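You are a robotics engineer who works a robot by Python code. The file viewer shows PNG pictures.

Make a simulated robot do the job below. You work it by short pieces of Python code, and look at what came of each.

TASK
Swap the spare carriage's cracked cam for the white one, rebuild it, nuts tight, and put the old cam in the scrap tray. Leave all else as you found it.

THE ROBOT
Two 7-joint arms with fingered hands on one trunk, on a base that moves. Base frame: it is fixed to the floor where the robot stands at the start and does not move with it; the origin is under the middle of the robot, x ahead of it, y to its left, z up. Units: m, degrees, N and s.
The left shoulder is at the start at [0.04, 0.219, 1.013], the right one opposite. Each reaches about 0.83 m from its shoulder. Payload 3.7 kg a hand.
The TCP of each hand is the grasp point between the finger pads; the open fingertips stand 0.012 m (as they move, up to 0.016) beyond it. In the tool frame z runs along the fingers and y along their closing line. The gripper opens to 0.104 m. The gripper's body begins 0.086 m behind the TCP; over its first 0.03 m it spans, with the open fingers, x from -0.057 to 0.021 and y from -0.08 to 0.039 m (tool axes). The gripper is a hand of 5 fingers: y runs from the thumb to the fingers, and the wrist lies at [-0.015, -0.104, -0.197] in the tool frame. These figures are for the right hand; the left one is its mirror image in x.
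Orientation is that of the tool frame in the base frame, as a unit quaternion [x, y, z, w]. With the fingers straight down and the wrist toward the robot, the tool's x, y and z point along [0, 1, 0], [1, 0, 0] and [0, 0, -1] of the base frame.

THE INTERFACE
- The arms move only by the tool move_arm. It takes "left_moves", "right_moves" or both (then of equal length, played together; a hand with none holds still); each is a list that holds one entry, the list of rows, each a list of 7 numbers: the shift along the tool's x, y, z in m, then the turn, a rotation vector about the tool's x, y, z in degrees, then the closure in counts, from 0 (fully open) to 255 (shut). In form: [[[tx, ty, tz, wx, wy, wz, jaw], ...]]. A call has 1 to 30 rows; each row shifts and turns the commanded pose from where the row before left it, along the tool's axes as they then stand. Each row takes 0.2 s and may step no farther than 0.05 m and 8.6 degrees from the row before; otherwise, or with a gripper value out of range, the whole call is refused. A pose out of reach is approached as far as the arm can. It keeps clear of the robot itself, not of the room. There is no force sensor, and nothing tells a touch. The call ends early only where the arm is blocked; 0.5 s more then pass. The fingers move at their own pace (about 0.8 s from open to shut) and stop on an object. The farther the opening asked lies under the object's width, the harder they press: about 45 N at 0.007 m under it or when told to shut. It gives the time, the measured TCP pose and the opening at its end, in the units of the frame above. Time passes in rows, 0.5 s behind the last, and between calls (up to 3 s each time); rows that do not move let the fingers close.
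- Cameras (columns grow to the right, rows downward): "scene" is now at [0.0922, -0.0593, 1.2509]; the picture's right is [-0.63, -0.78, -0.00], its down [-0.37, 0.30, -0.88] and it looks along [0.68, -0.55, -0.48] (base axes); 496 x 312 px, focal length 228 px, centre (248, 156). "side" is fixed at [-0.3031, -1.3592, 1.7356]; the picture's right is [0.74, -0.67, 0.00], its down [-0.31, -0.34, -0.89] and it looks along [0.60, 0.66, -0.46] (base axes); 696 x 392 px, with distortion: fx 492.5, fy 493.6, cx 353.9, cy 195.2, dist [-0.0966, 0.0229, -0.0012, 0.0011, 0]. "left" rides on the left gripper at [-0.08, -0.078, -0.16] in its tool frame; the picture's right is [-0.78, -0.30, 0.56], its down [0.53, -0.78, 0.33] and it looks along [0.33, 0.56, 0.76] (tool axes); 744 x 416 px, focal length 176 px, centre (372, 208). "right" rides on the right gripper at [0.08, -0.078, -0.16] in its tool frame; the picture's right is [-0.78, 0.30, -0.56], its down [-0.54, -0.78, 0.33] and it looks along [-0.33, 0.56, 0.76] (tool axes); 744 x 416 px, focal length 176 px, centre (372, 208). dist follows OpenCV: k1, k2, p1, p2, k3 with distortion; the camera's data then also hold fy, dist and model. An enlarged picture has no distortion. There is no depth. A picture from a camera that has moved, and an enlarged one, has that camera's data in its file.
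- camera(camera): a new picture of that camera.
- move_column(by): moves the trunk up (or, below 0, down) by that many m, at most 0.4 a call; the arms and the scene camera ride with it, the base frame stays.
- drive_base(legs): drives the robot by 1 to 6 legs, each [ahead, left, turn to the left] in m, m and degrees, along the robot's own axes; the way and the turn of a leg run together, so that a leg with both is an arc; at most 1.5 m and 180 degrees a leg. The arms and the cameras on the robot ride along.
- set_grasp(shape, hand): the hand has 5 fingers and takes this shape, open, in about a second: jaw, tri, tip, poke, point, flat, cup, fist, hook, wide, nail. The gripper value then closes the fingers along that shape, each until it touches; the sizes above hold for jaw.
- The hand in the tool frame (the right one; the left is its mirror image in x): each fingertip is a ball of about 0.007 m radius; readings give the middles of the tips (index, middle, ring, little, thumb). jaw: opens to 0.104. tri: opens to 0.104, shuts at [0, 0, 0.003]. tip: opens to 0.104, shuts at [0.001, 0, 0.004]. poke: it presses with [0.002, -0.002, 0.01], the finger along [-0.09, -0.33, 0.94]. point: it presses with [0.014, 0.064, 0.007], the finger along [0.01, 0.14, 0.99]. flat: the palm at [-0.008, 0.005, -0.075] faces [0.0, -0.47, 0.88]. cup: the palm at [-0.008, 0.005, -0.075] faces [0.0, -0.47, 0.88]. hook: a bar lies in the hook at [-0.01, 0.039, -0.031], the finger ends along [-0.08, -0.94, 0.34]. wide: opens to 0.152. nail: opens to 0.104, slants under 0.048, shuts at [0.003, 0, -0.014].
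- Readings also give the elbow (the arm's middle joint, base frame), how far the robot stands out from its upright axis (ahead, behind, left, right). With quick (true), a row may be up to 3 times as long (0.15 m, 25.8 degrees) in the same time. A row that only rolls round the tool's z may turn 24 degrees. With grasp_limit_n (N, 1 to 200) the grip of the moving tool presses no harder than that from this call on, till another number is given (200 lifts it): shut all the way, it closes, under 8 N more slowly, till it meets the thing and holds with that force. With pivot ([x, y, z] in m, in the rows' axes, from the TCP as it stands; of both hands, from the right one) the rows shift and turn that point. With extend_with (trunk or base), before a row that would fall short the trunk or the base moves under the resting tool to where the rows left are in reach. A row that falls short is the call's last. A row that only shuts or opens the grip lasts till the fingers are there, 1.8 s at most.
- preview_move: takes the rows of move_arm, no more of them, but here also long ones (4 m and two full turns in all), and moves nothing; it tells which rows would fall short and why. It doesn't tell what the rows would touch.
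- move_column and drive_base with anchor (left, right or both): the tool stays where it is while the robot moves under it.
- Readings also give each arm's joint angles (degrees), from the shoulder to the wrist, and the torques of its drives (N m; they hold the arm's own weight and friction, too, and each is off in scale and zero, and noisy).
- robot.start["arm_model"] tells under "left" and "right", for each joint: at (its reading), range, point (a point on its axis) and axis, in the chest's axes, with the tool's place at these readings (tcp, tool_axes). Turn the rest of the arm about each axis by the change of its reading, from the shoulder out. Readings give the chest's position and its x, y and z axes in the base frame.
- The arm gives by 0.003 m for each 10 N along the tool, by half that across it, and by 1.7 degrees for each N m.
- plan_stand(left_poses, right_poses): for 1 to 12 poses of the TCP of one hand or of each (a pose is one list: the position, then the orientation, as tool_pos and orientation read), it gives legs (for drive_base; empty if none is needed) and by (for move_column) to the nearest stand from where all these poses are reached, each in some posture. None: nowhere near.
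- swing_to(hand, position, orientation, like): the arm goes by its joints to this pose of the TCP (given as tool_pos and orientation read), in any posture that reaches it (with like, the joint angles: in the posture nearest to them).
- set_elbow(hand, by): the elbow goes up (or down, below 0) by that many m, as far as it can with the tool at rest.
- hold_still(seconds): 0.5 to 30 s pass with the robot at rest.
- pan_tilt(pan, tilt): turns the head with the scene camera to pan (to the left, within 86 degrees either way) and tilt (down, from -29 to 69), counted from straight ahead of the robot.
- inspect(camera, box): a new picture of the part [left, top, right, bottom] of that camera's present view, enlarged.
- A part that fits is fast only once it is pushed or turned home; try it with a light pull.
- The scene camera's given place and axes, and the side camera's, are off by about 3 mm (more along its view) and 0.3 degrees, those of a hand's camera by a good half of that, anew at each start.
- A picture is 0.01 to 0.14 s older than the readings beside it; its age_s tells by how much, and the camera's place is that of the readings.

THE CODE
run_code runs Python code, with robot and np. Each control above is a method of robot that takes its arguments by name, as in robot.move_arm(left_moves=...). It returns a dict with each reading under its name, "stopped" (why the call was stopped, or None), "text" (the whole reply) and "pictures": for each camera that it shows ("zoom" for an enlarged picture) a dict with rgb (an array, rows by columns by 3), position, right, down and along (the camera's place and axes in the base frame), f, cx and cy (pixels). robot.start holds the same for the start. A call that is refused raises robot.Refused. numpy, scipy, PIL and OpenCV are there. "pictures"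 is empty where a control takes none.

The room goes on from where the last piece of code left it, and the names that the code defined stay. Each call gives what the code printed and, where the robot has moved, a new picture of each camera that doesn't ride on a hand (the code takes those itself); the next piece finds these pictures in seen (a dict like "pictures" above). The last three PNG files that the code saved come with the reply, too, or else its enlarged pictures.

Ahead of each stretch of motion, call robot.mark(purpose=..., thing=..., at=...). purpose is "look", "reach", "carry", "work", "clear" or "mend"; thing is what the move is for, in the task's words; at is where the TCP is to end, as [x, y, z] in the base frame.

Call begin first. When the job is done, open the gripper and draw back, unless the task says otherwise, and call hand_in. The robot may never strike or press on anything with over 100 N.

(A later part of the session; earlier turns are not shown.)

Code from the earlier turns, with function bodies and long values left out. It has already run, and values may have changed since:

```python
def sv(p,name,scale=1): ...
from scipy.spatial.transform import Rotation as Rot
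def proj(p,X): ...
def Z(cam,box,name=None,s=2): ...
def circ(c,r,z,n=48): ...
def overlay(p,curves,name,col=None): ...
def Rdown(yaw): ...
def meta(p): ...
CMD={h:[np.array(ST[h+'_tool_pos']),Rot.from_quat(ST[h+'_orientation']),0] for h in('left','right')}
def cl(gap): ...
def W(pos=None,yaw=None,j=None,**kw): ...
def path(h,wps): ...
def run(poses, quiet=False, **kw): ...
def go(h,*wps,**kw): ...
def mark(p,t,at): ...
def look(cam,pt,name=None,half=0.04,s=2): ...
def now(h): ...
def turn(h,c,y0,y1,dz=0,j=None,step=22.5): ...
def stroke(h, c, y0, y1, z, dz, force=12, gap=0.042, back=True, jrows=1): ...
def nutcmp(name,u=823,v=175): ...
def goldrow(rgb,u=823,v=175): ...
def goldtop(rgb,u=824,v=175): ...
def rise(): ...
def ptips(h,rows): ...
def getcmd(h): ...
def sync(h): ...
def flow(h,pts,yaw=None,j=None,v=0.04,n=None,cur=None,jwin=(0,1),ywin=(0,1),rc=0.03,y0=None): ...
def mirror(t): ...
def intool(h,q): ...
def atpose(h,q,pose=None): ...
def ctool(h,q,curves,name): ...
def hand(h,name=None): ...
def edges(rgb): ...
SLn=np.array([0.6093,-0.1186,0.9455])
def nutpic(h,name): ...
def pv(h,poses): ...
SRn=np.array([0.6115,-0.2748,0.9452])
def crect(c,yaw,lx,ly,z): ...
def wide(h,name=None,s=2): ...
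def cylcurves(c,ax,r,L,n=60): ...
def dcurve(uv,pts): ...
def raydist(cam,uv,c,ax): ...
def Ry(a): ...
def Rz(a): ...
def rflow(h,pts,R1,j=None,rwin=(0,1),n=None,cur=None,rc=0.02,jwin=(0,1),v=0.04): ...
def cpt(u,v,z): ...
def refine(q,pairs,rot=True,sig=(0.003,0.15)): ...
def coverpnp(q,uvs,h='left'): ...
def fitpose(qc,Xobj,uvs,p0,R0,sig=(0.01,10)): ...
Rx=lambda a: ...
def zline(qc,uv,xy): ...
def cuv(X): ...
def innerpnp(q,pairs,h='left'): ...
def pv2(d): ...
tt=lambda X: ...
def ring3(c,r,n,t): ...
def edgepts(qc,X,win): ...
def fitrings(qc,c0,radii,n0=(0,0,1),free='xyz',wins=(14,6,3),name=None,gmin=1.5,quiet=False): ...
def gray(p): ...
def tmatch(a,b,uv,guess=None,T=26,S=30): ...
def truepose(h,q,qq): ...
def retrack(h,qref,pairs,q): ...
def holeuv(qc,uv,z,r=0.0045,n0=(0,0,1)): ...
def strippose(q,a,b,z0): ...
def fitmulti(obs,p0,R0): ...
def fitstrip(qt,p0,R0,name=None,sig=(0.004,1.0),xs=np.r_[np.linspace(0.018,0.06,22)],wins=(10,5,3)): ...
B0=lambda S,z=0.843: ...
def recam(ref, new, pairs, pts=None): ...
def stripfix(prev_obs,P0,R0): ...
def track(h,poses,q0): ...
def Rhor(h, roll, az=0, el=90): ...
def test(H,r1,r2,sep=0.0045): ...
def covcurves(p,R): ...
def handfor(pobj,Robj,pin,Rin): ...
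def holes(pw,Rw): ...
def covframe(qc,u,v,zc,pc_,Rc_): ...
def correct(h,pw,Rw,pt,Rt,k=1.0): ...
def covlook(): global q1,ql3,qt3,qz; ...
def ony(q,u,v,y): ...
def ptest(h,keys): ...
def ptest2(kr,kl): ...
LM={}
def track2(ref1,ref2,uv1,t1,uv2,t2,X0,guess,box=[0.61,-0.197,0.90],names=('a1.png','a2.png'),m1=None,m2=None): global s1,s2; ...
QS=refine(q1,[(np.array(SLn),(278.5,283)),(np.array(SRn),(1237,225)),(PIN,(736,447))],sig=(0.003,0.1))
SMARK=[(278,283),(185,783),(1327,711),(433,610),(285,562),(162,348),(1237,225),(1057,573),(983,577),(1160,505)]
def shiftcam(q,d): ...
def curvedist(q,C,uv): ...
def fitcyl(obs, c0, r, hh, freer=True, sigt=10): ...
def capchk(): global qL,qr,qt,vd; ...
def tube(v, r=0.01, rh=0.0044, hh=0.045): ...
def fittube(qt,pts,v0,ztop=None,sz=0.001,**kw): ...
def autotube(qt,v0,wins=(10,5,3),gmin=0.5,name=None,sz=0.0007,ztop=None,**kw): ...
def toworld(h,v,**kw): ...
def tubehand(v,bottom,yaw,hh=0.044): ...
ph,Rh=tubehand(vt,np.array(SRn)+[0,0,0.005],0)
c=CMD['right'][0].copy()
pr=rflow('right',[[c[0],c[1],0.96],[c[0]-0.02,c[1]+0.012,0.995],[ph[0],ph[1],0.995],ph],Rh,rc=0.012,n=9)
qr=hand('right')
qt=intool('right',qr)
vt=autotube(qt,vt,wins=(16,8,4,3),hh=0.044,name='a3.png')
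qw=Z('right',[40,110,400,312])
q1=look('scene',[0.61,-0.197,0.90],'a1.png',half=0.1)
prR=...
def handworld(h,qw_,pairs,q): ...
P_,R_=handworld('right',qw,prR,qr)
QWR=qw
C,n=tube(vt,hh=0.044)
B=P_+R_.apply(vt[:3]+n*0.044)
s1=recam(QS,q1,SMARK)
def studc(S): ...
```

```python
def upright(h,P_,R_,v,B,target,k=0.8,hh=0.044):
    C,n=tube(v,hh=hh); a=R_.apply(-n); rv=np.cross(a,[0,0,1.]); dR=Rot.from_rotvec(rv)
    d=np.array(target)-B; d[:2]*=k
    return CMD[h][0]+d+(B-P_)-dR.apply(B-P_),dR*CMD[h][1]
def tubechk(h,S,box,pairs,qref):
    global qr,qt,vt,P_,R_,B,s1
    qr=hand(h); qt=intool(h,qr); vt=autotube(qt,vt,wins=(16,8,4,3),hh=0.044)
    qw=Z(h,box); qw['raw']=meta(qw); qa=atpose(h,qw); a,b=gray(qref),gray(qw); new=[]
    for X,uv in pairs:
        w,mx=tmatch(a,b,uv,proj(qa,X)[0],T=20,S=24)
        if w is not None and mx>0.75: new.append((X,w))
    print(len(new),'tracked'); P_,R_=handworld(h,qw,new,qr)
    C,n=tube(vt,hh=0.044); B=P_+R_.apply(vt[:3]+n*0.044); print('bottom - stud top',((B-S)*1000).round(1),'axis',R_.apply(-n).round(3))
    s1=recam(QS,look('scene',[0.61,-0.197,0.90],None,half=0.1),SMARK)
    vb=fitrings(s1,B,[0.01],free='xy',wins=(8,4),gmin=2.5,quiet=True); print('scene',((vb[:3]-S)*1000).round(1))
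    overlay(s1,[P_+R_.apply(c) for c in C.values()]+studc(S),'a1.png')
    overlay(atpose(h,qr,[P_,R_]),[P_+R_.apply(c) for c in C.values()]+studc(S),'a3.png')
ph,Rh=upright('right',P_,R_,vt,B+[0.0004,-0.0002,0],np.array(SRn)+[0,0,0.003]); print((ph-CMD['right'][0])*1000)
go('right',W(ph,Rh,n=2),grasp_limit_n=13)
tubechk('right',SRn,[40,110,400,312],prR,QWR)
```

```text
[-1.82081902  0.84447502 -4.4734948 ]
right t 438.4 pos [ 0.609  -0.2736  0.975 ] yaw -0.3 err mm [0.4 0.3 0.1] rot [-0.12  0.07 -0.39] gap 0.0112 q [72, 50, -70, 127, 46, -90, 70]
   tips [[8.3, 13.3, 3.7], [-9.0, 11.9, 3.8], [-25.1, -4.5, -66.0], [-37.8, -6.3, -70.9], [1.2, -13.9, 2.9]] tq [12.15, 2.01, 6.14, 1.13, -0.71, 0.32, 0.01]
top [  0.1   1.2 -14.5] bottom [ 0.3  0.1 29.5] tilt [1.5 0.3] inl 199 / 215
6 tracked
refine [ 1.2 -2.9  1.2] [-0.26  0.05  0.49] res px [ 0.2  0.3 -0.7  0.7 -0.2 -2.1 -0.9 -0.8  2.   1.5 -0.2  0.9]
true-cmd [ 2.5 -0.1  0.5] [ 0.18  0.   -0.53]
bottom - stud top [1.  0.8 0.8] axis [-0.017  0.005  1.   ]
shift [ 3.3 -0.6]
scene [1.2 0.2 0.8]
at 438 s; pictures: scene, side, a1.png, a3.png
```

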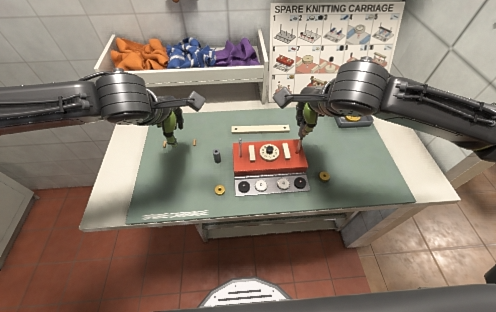

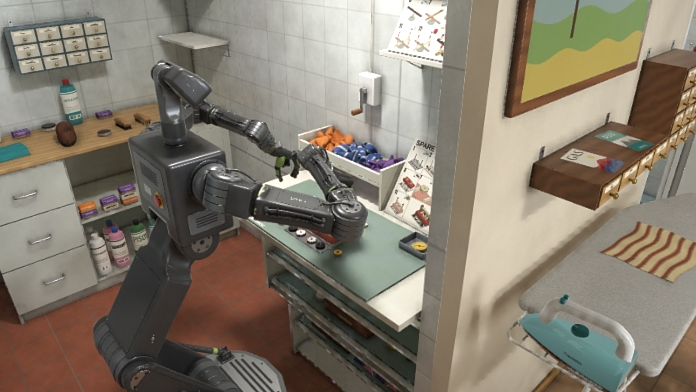

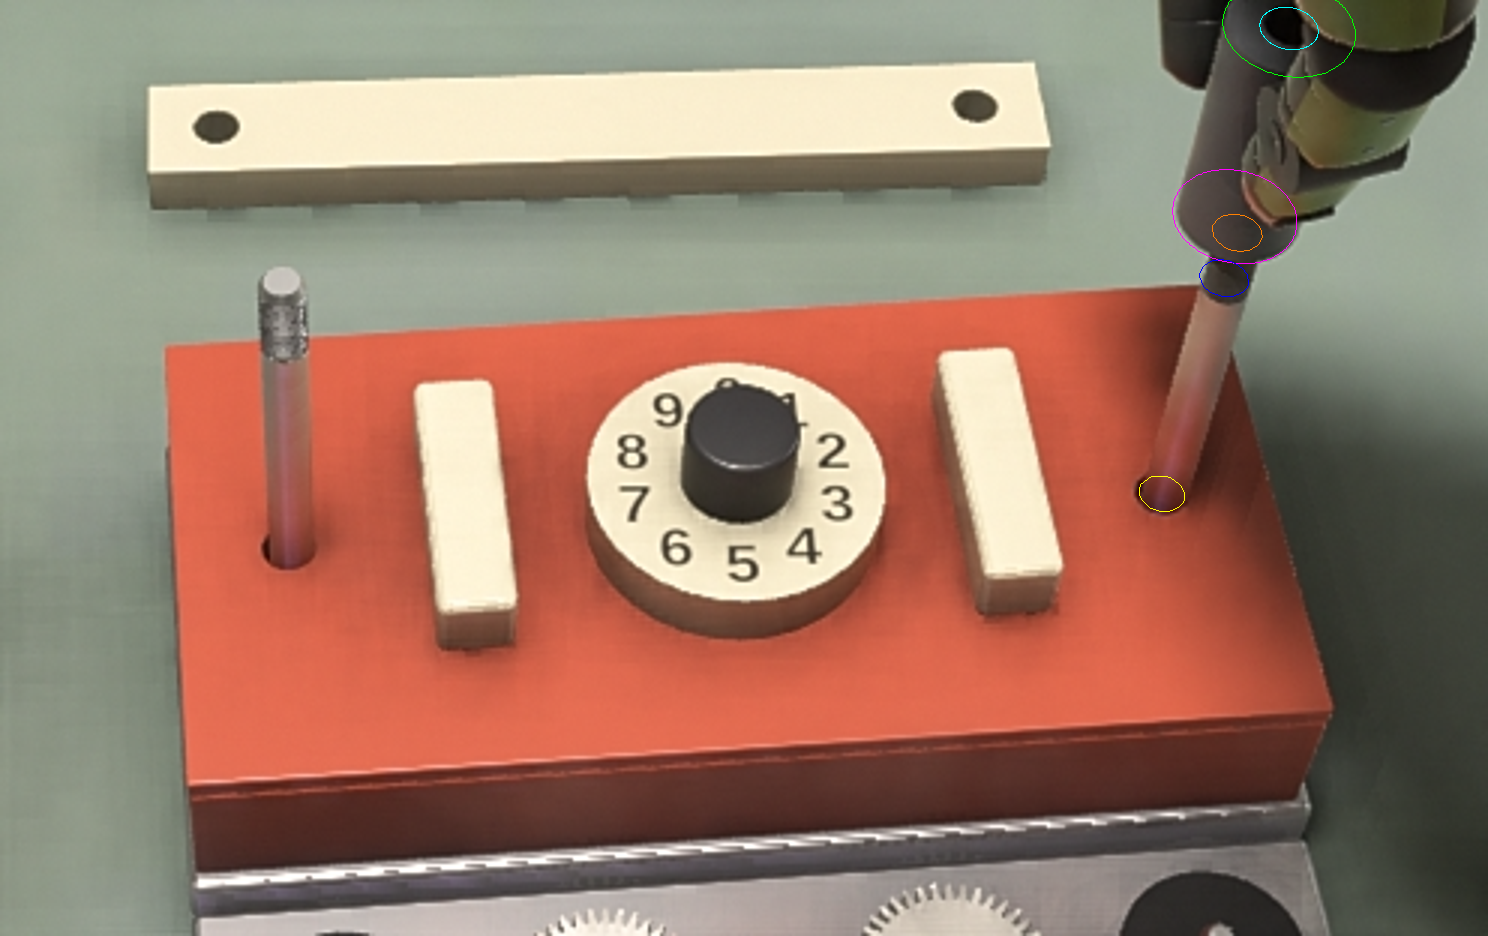

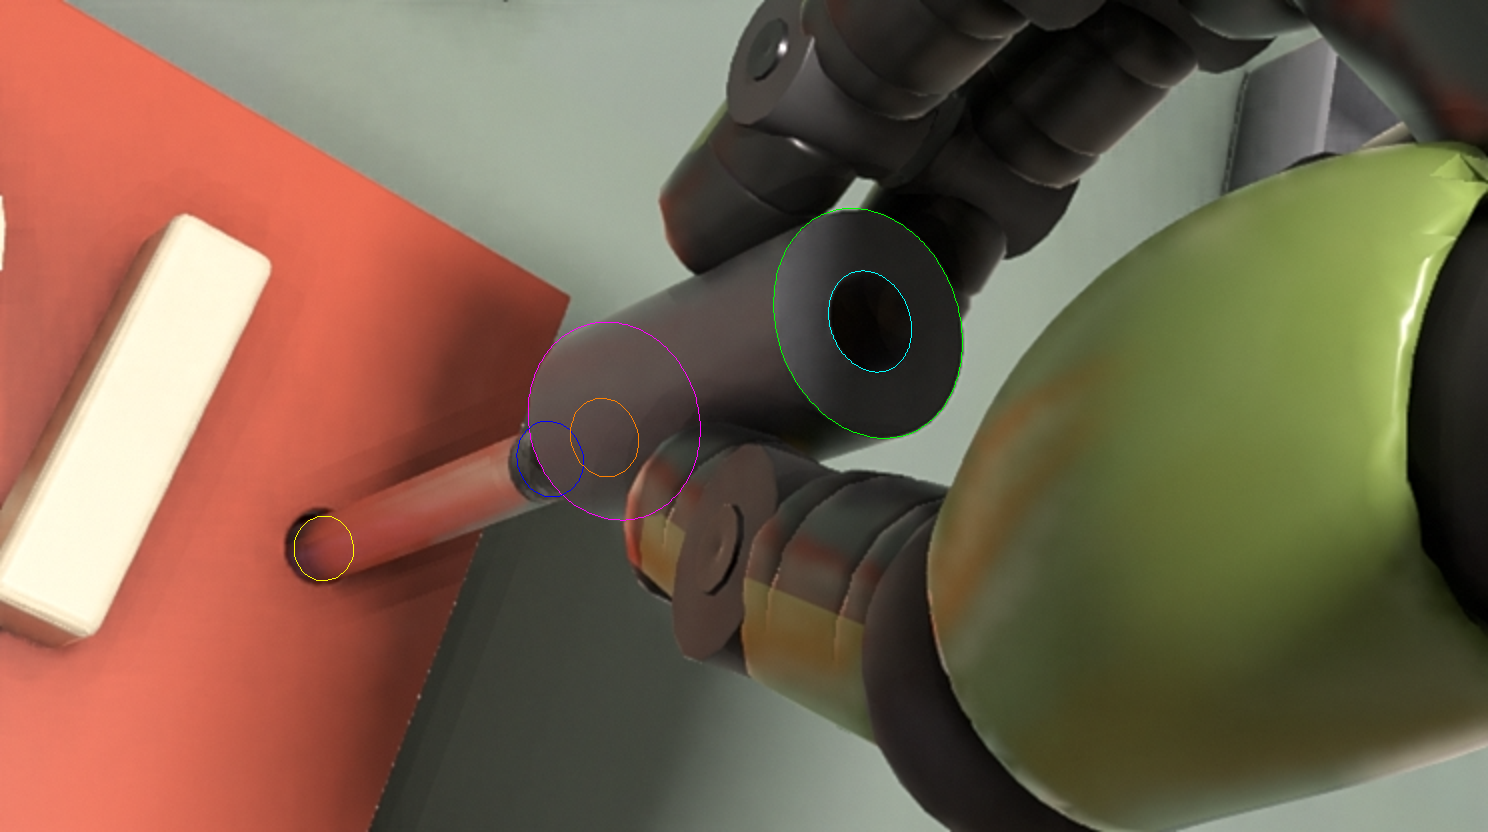

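```python
go('right',W(d=[-0.001,-0.0005,-0.0005],n=1),W(d=[0,0,-0.010],n=3),grasp_limit_n=13)
tubechk('right',SRn,[40,110,400,312],prR,QWR)
```

```text
right t 439.4 pos [ 0.609  -0.275   0.9643] yaw -0.3 err mm [ 1.4 -0.6 -0.1] rot [-0.04  0.15 -0.39] gap 0.0111 q [70, 50, -70, 127, 44, -89, 71]
   tips [[8.3, 13.3, 3.7], [-9.0, 11.9, 3.8], [-25.1, -4.5, -66.0], [-37.8, -6.3, -70.9], [1.2, -13.9, 2.9]] tq [11.66, 2.17, 5.64, 0.85, -0.83, 0.25, 0.02]
top [  0.1   1.  -14.6] bottom [ 0.6  0.2 29.4] tilt [1.1 0.6] inl 201 / 213
6 tracked
refine [ 1.7 -2.   1.4] [-0.22  0.03  0.43] res px [ 0.4  0.7 -0.6  0.8  0.7 -2.3 -0.6 -0.9  2.4  1.9 -2.2  0.3]
true-cmd [ 2.1 -0.9  0.5] [ 0.17  0.01 -0.45]
bottom - stud top [-0.3 -0.3 -9.7] axis [-0.023  0.     1.   ]
shift [ 2.7 -1. ]
scene [-0.6 -0.7 -9.7]
at 439 s; pictures: scene, side, a1.png, a3.png
```

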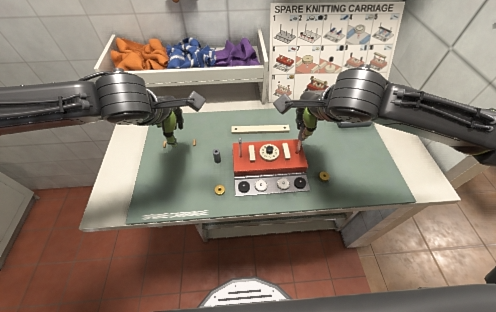

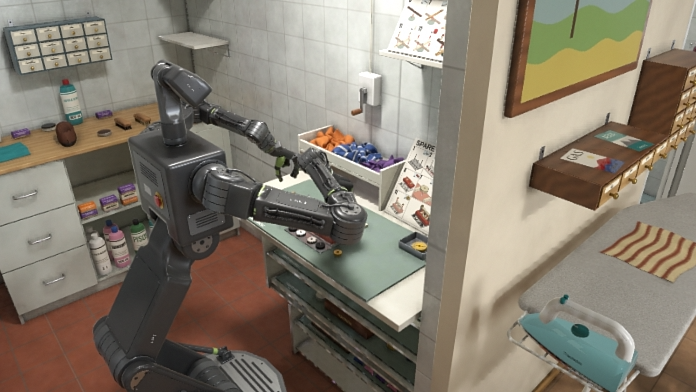

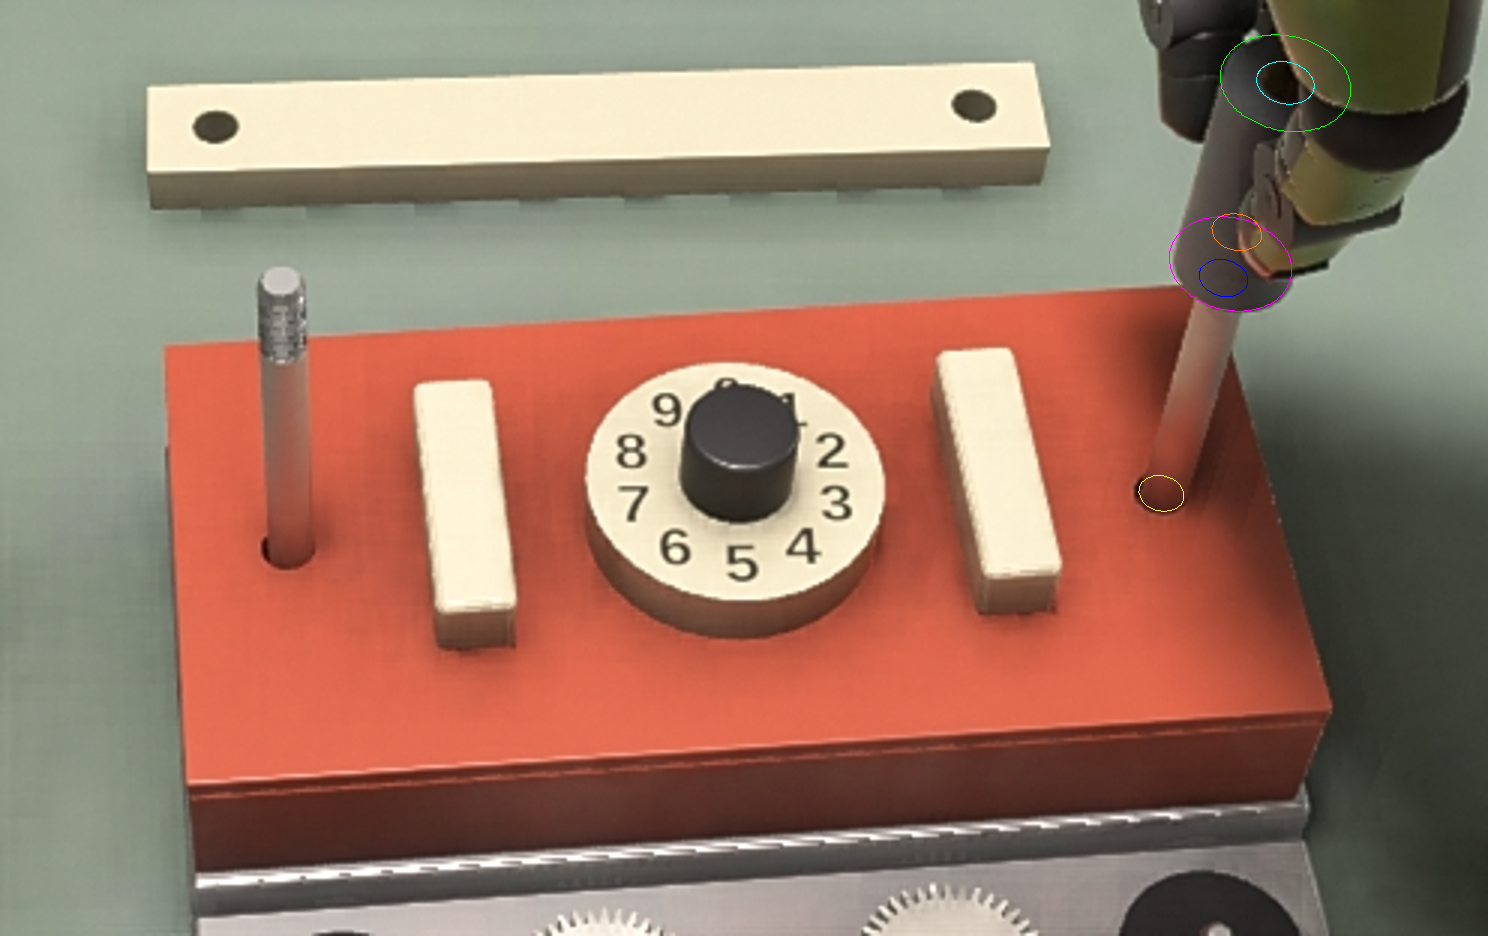

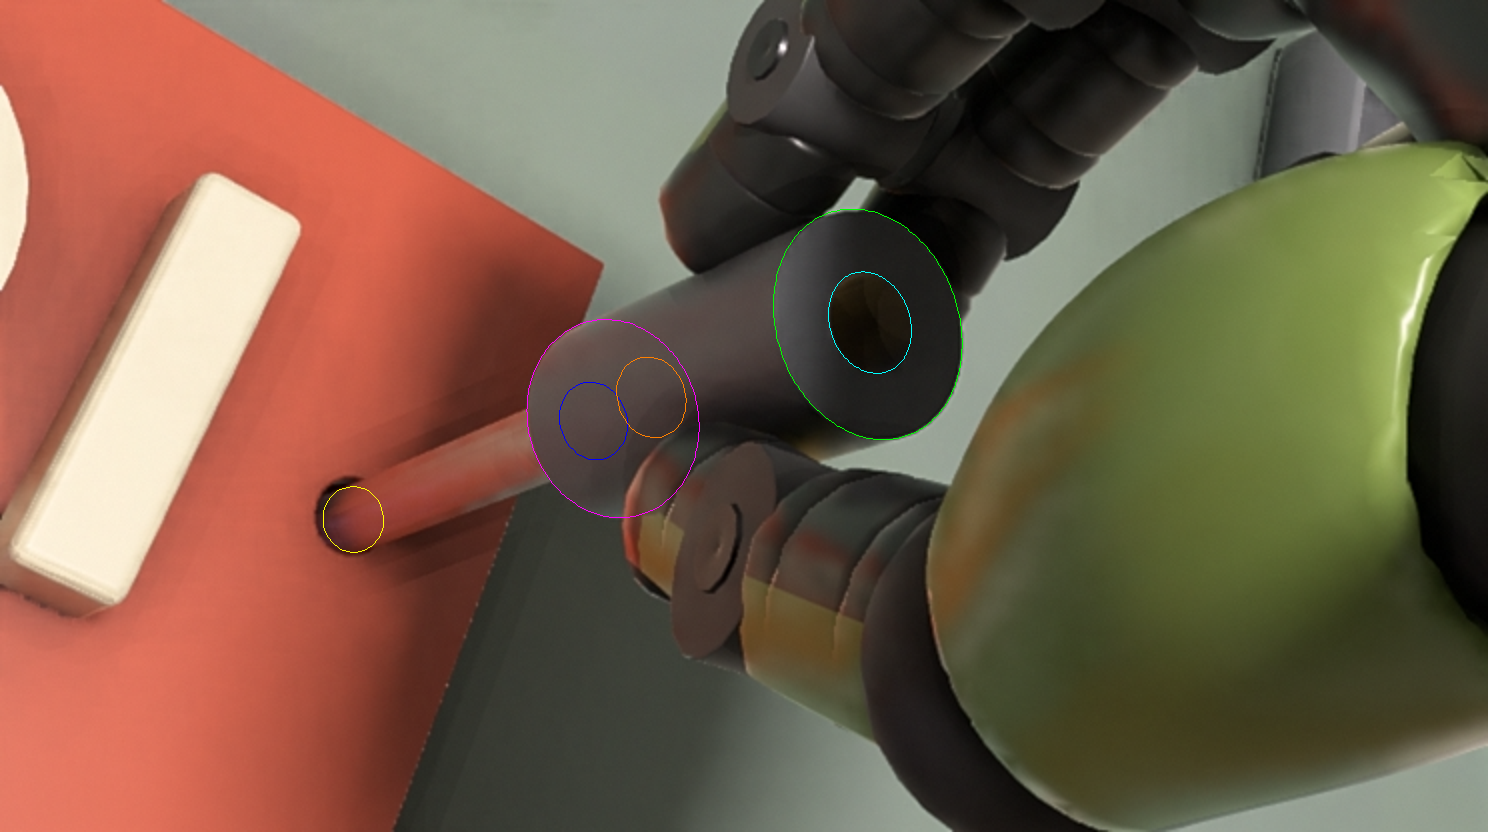

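```python
go('right',W(d=[0.0007,0.0002,-0.010],n=2),W(d=[0,0,-0.012],n=1),grasp_limit_n=13)
qr=hand('right'); qt=intool('right',qr); v0=vt.copy(); vt=autotube(qt,vt,wins=(16,8,4,3),hh=0.044,name='a3.png')
if np.linalg.norm(vt[:2]-v0[:2])<0.002:
    go('right',W(d=[0,0,-0.035],n=3),W(d=[0,0,-0.006],n=1),grasp_limit_n=13)
    tubechk('right',SRn,[40,110,400,312],prR,QWR)
```

```text
right t 440.4 pos [ 0.6092 -0.2746  0.942 ] yaw -0.3 err mm [ 0.9 -0.4 -0.4] rot [-0.04  0.15 -0.39] gap 0.0111 q [67, 50, -72, 126, 41, -87, 71]
   tips [[8.3, 13.3, 3.7], [-9.0, 11.9, 3.8], [-25.1, -4.5, -66.0], [-37.8, -6.3, -70.9], [1.2, -13.9, 2.9]] tq [11.6, 2.62, 5.75, 1.45, -0.94, 0.24, 0.06]
top [  0.    1.8 -14.6] bottom [ 0.5 -0.3 29.3] tilt [2.7 0.6] inl 212 / 219
right t 441.6 pos [ 0.6093 -0.276   0.9027] yaw -0.3 err mm [ 1.  -1.8  1.3] rot [-0.04 -0.01 -0.39] gap 0.0112 q [63, 50, -76, 125, 34, -82, 73]
   tips [[8.3, 13.3, 3.7], [-9.0, 11.9, 3.8], [-25.1, -4.5, -66.0], [-37.8, -6.3, -70.9], [-0.3, -13.2, 3.5]] tq [10.09, 1.55, 4.75, 1.17, -0.42, 0.25, 0.01]
top [ -0.2   1.7 -15.1] bottom [ 0.2 -0.4 28.8] tilt [2.8 0.6] inl 153 / 184
4 tracked
refine [ 1.3 -4.3 -4.2] [-0.63  1.09  0.07] res px [-3.4  2.2  5.8 -2.8  4.9  6.  -8.  -2.9]
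true-cmd [ 0.3 -1.   7. ] [-0.96 -0.13 -0.8 ]
bottom - stud top [ -1.9  -1.1 -65.6] axis [0.004 0.02  1.   ]
shift [2.3 1.9]
scene [ -1.3   0.4 -65.6]
at 442 s; pictures: scene, side, a1.png, a3.png
```

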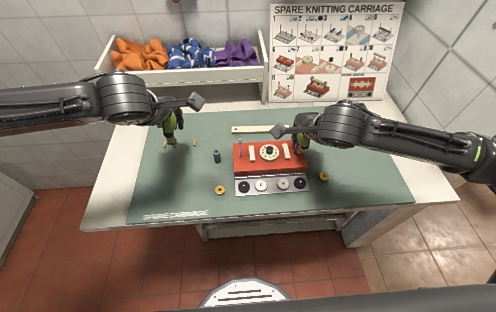

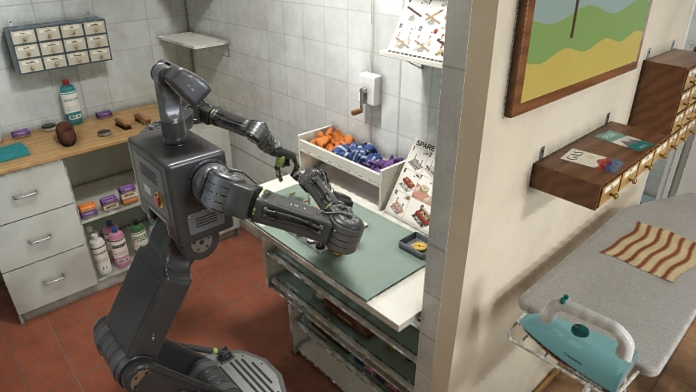

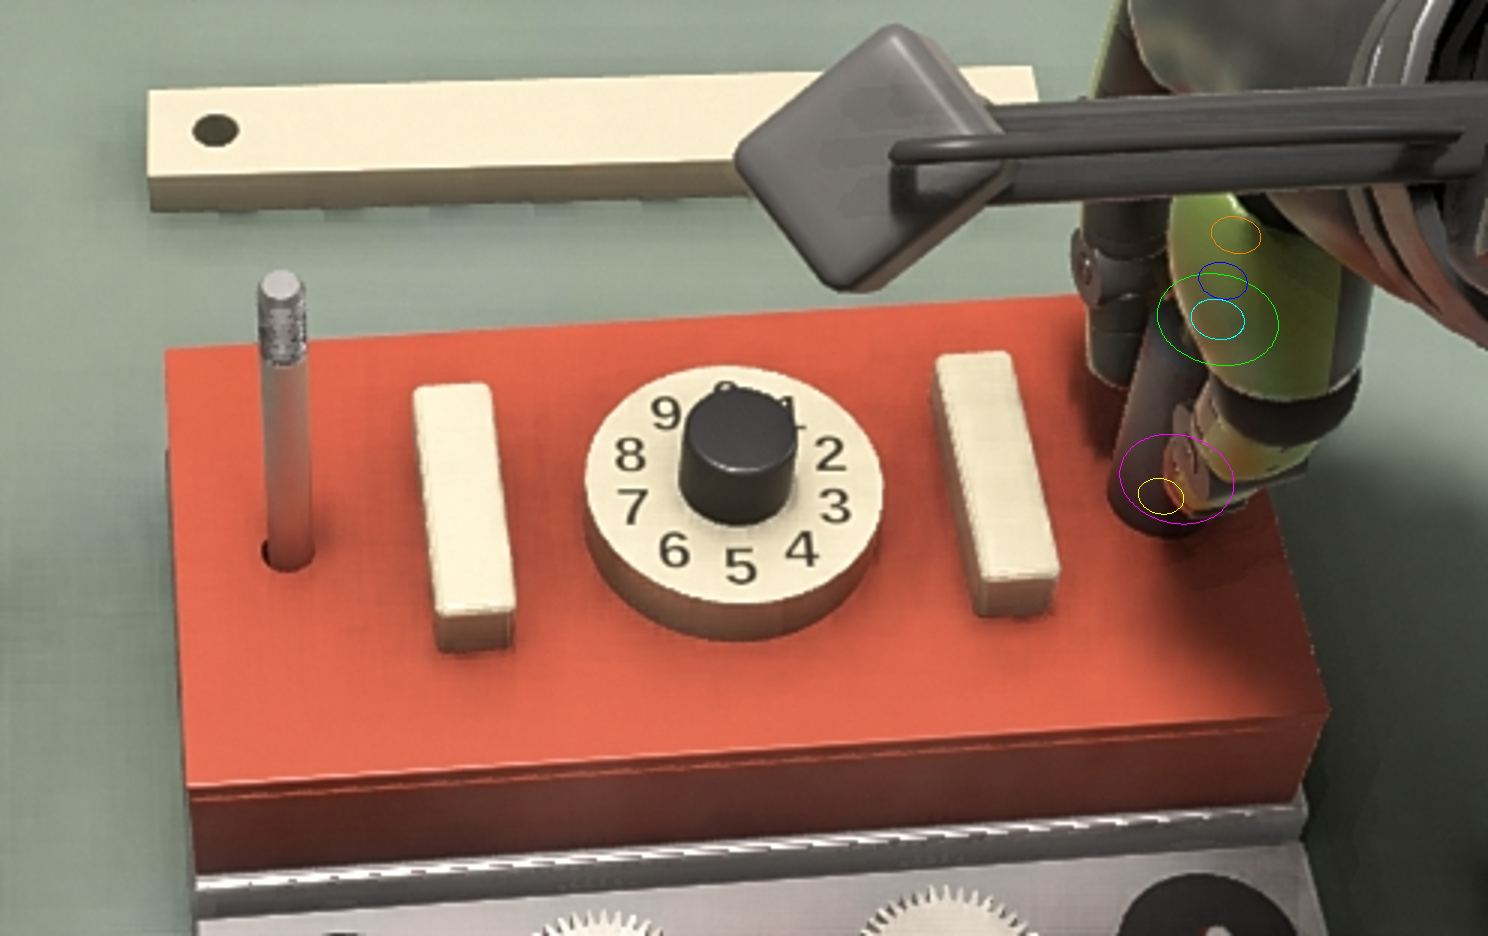

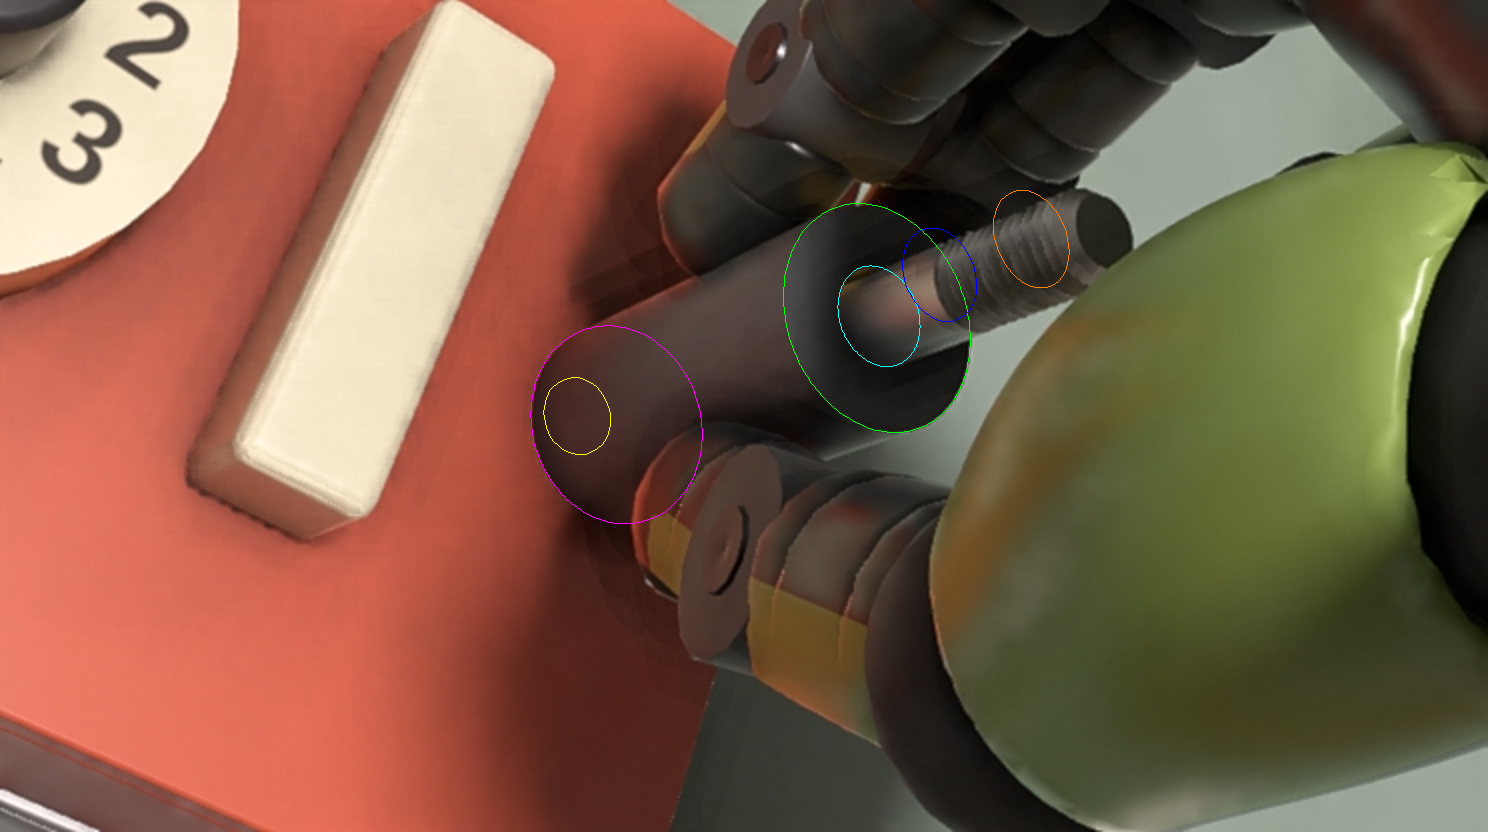

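```python
c=CMD['right'][0].copy()
mark('clear','right spacer',[0.68,-0.39,0.98])
pr=path('right',[W(j=cl(0.04),n=1),W(c+[0,0,0.02],n=1),W(c+[0,0,0.05],n=1)])
pr+=rflow('right',[[c[0],c[1],0.985],[0.68,-0.39,0.98]],Rdown(0),cur=pr[-1],rc=0.015,j=cl(0.044))
print(np.round([x[0] for x in pr],3))
if pv('right',pr): run({'right':pr})
q1=look('scene',[0.629,-0.05,0.86],None,half=0.05)
vs=fitrings(q1,np.array([0.629,-0.050,0.875]),[0.01,0.0044],free='xy',wins=(30,14,5),gmin=0.8,name='a2.png')
q1=look('scene',[0.61,-0.197,0.90],'a1.png',half=0.1)
```

```text
[[ 0.608 -0.274  0.901]
 [ 0.608 -0.274  0.921]
 [ 0.608 -0.274  0.951]
 [ 0.608 -0.274  0.969]
 [ 0.618 -0.29   0.984]
 [ 0.637 -0.32   0.983]
 [ 0.655 -0.35   0.982]
 [ 0.671 -0.375  0.981]
 [ 0.68  -0.39   0.98 ]]
right t 445.5 pos [ 0.6777 -0.3884  0.9808] yaw -0.1 err mm [-2.3  1.6  0.8] rot [ 0.24 -0.08 -0.08] gap 0.0436 q [72, 61, -66, 108, 58, -74, 47]
   tips [[8.9, 29.6, 4.2], [-9.3, 29.0, 3.9], [-25.1, -6.4, -56.4], [-36.1, -8.6, -62.0], [0.1, -30.2, 3.1]] tq [12.62, 2.18, 6.63, 0.34, -0.54, 0.4, -0.01]
centre mm [629.3 -52.1 875. ] tilt [0. 0.] r 10.0 inl 140 / 180
at 445 s; pictures: scene, side, a2.png, a1.png
```

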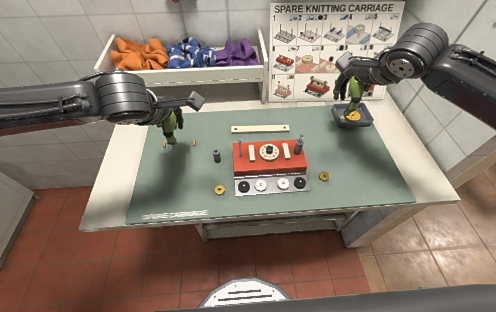

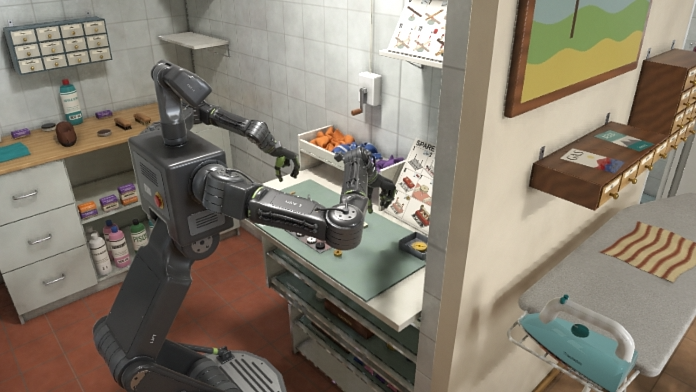

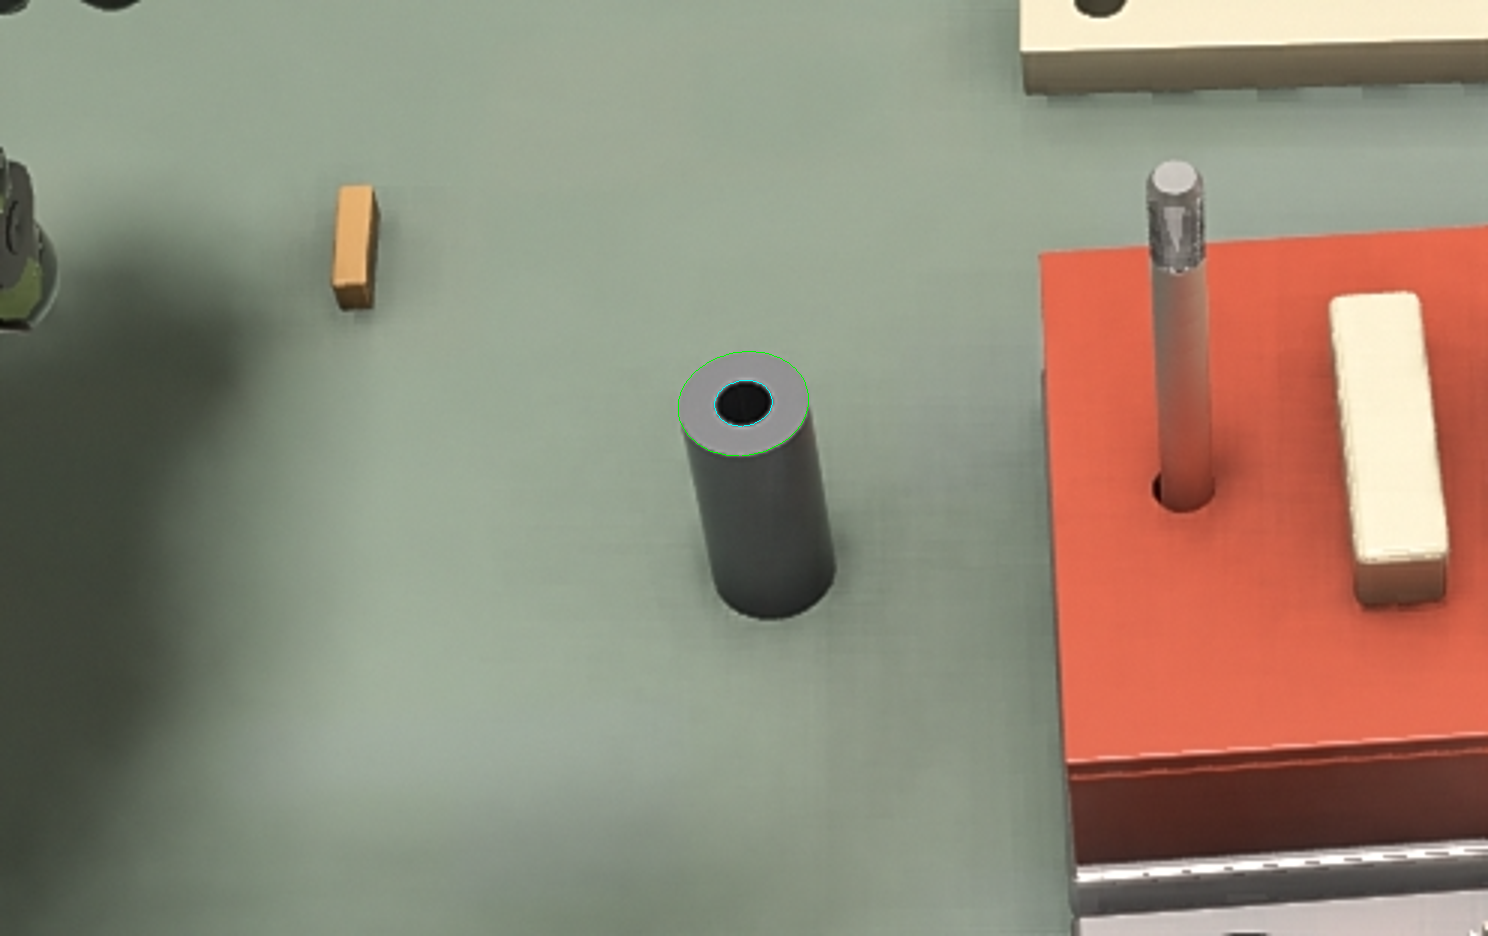

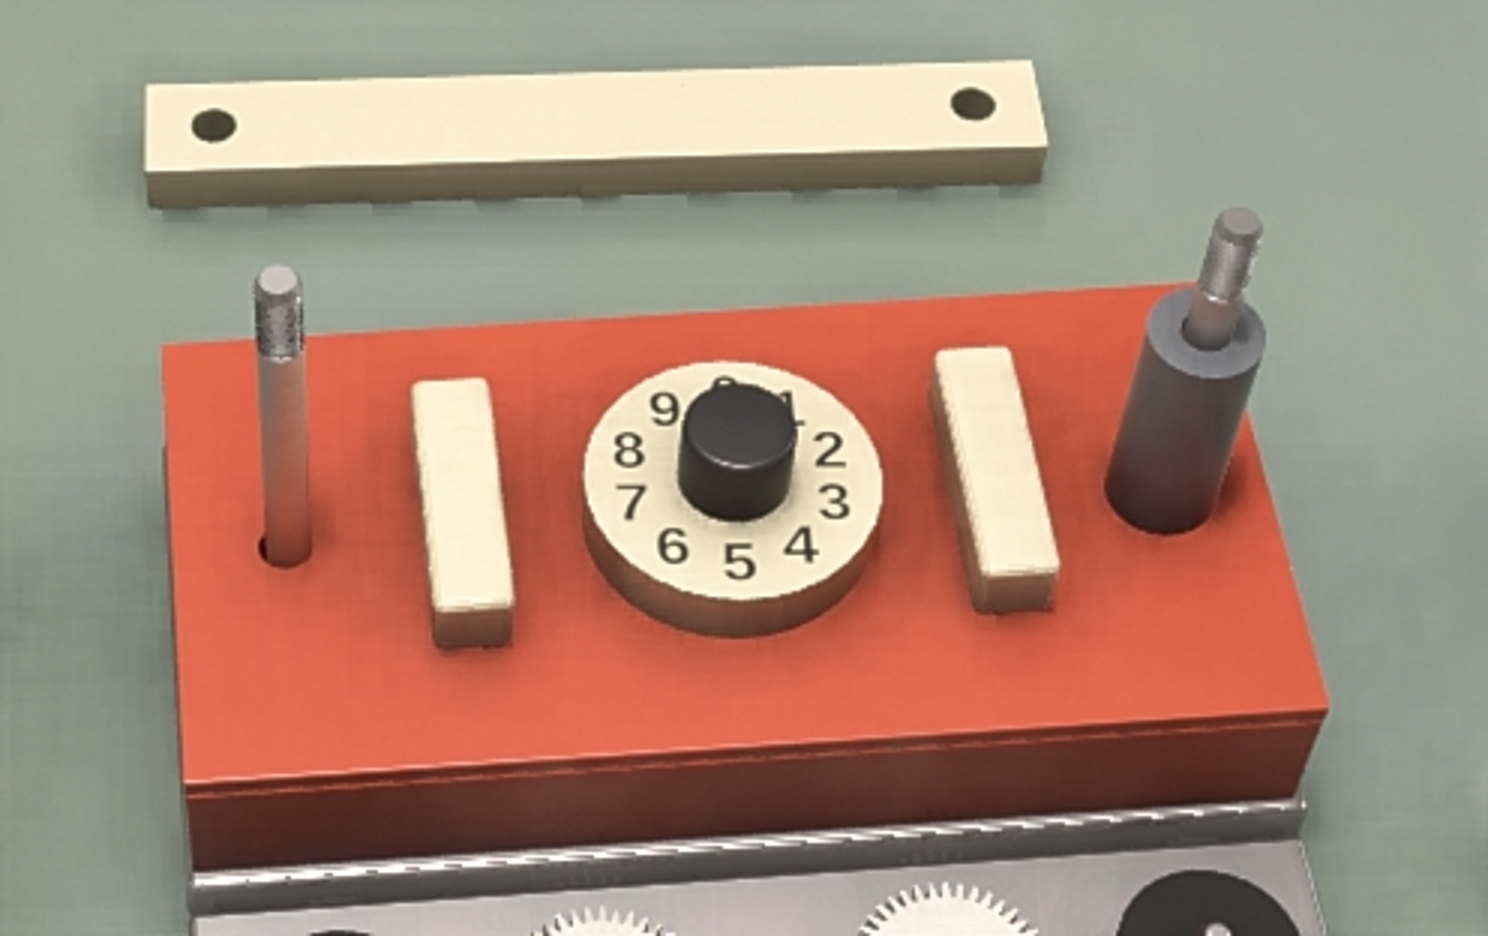

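```python
mark('reach','left spacer',[0.629,-0.051,0.861])
pl=flow('left',[[0.629,-0.050,0.925],[0.629,-0.050,0.893]],yaw=0,rc=0.03,n=5)
if pv('left',pl): run({'left':pl})
ql=hand('left'); qt=intool('left',ql)
vs=fitrings(qt,np.array([0,0,0.018]),[0.01,0.0044],free='xy',wins=(36,14,5),gmin=0.6,name='a3.png')
```

```text
left t 447.0 pos [ 0.6286 -0.0528  0.8934] yaw 0.3 err mm [-0.4 -2.8  0.4] rot [0.24 0.08 0.32] gap 0.0429 q [86, 29, -102, 112, 44, -78, 92]
   tips [[-8.9, 28.4, 3.8], [8.0, 28.1, 3.9], [25.2, -6.5, -54.8], [36.6, -7.7, -61.1], [-0.1, -28.6, 3.6]] tq [14.55, -1.04, 6.65, -0.22, -0.85, 0.07, 0.02]
centre mm [ 1.1 -1.  18. ] tilt [0. 0.] r 10.0 inl 150 / 179
at 447 s; pictures: scene, side, a3.png
```

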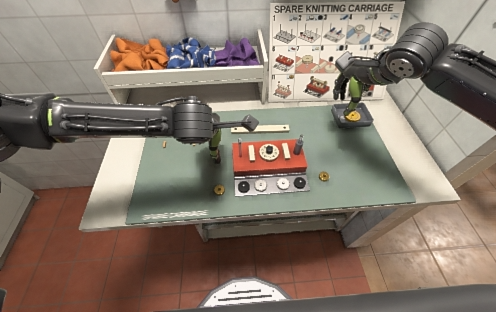

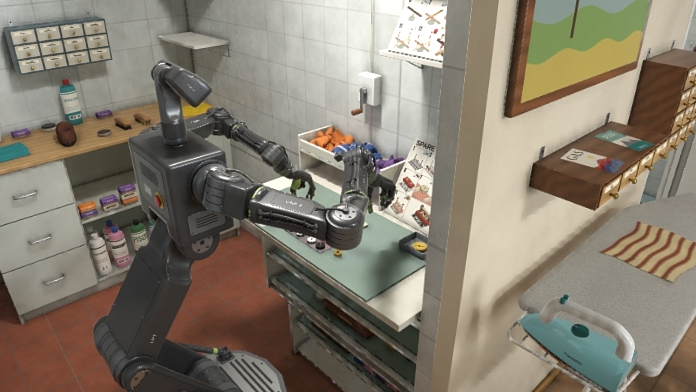

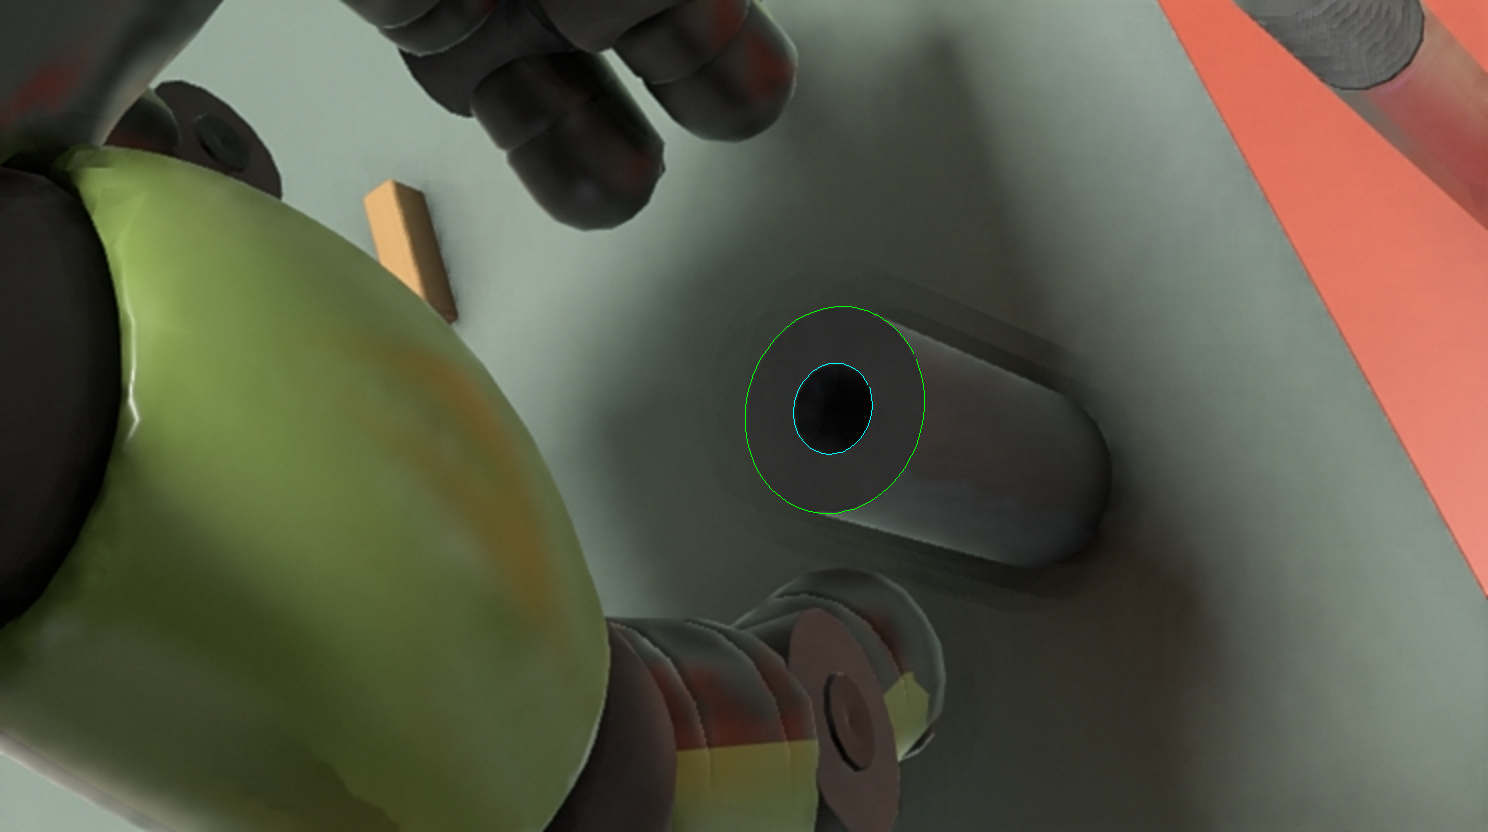

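```python
go('left',W(d=[-0.0003,0.0006,-0.033],j=cl(0.034),n=2))
ql=hand('left'); qt=intool('left',ql)
vs=fitrings(qt,np.array([0,-0.001,-0.015]),[0.01,0.0044],free='xy',wins=(30,14,5),gmin=0.6)
if abs(vs[0])<0.002 and abs(vs[1]+0.001)<0.0025:
    go('left',W(j=255,n=1),W(n=2),grasp_limit_n=13)
    mark('carry','left spacer',[SLn[0],SLn[1],0.902])
    go('left',W(d=[0,0,0.008],n=1),W(d=[0,0,0.03],n=1),grasp_limit_n=13)
ql=hand('left'); qt=intool('left',ql)
vt=autotube(qt,[0,-0.0005,-0.015,0,0],wins=(24,14,8,4,3),hh=0.044,name='a3.png')
```

```text
left t 447.9 pos [ 0.6271 -0.0505  0.8596] yaw 0.2 err mm [-1.6 -1.1 -0.4] rot [0.08 0.08 0.16] gap 0.0329 q [83, 28, -104, 110, 39, -75, 94]
   tips [[-8.5, 23.9, 4.5], [9.0, 23.2, 3.5], [25.2, -7.4, -55.2], [36.4, -8.5, -62.5], [-0.3, -21.7, 2.8]] tq [15.41, -0.46, 6.59, 0.21, -0.79, -0.11, 0.1]
centre mm [ -0.9  -1.1 -15. ] tilt [0. 0.] r 10.0 inl 102 / 174
left t 450.3 pos [ 0.6279 -0.0502  0.8614] yaw 0.2 err mm [-0.8 -0.8  1.4] rot [0.08 0.08 0.16] gap 0.0101 q [83, 28, -104, 110, 39, -75, 94]
   tips [[-9.0, 11.8, 4.7], [9.6, 9.2, 2.6], [24.5, -5.5, -64.2], [36.0, -6.2, -70.3], [1.4, -15.0, 3.0]] tq [13.54, 0.22, 5.99, -0.19, -0.7, 0.1, -0.01]
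left t 451.2 pos [ 0.6246 -0.0501  0.8974] yaw 0.3 err mm [-4.1 -0.7 -0.6] rot [0.08 0.08 0.32] gap 0.0096 q [86, 29, -101, 113, 44, -78, 92]
   tips [[-10.3, 12.1, 5.2], [9.6, 9.2, 2.6], [25.6, -4.1, -66.4], [36.4, -5.7, -71.3], [-0.4, -14.5, 3.6]] tq [14.42, -1.36, 7.28, 0.01, -0.69, 0.02, 0.06]
top [ -2.5   1.1 -13.5] bottom [-0.9 -0.8 30.4] tilt [2.4 2.2] inl 205 / 215
at 451 s; pictures: scene, side, a3.png
```

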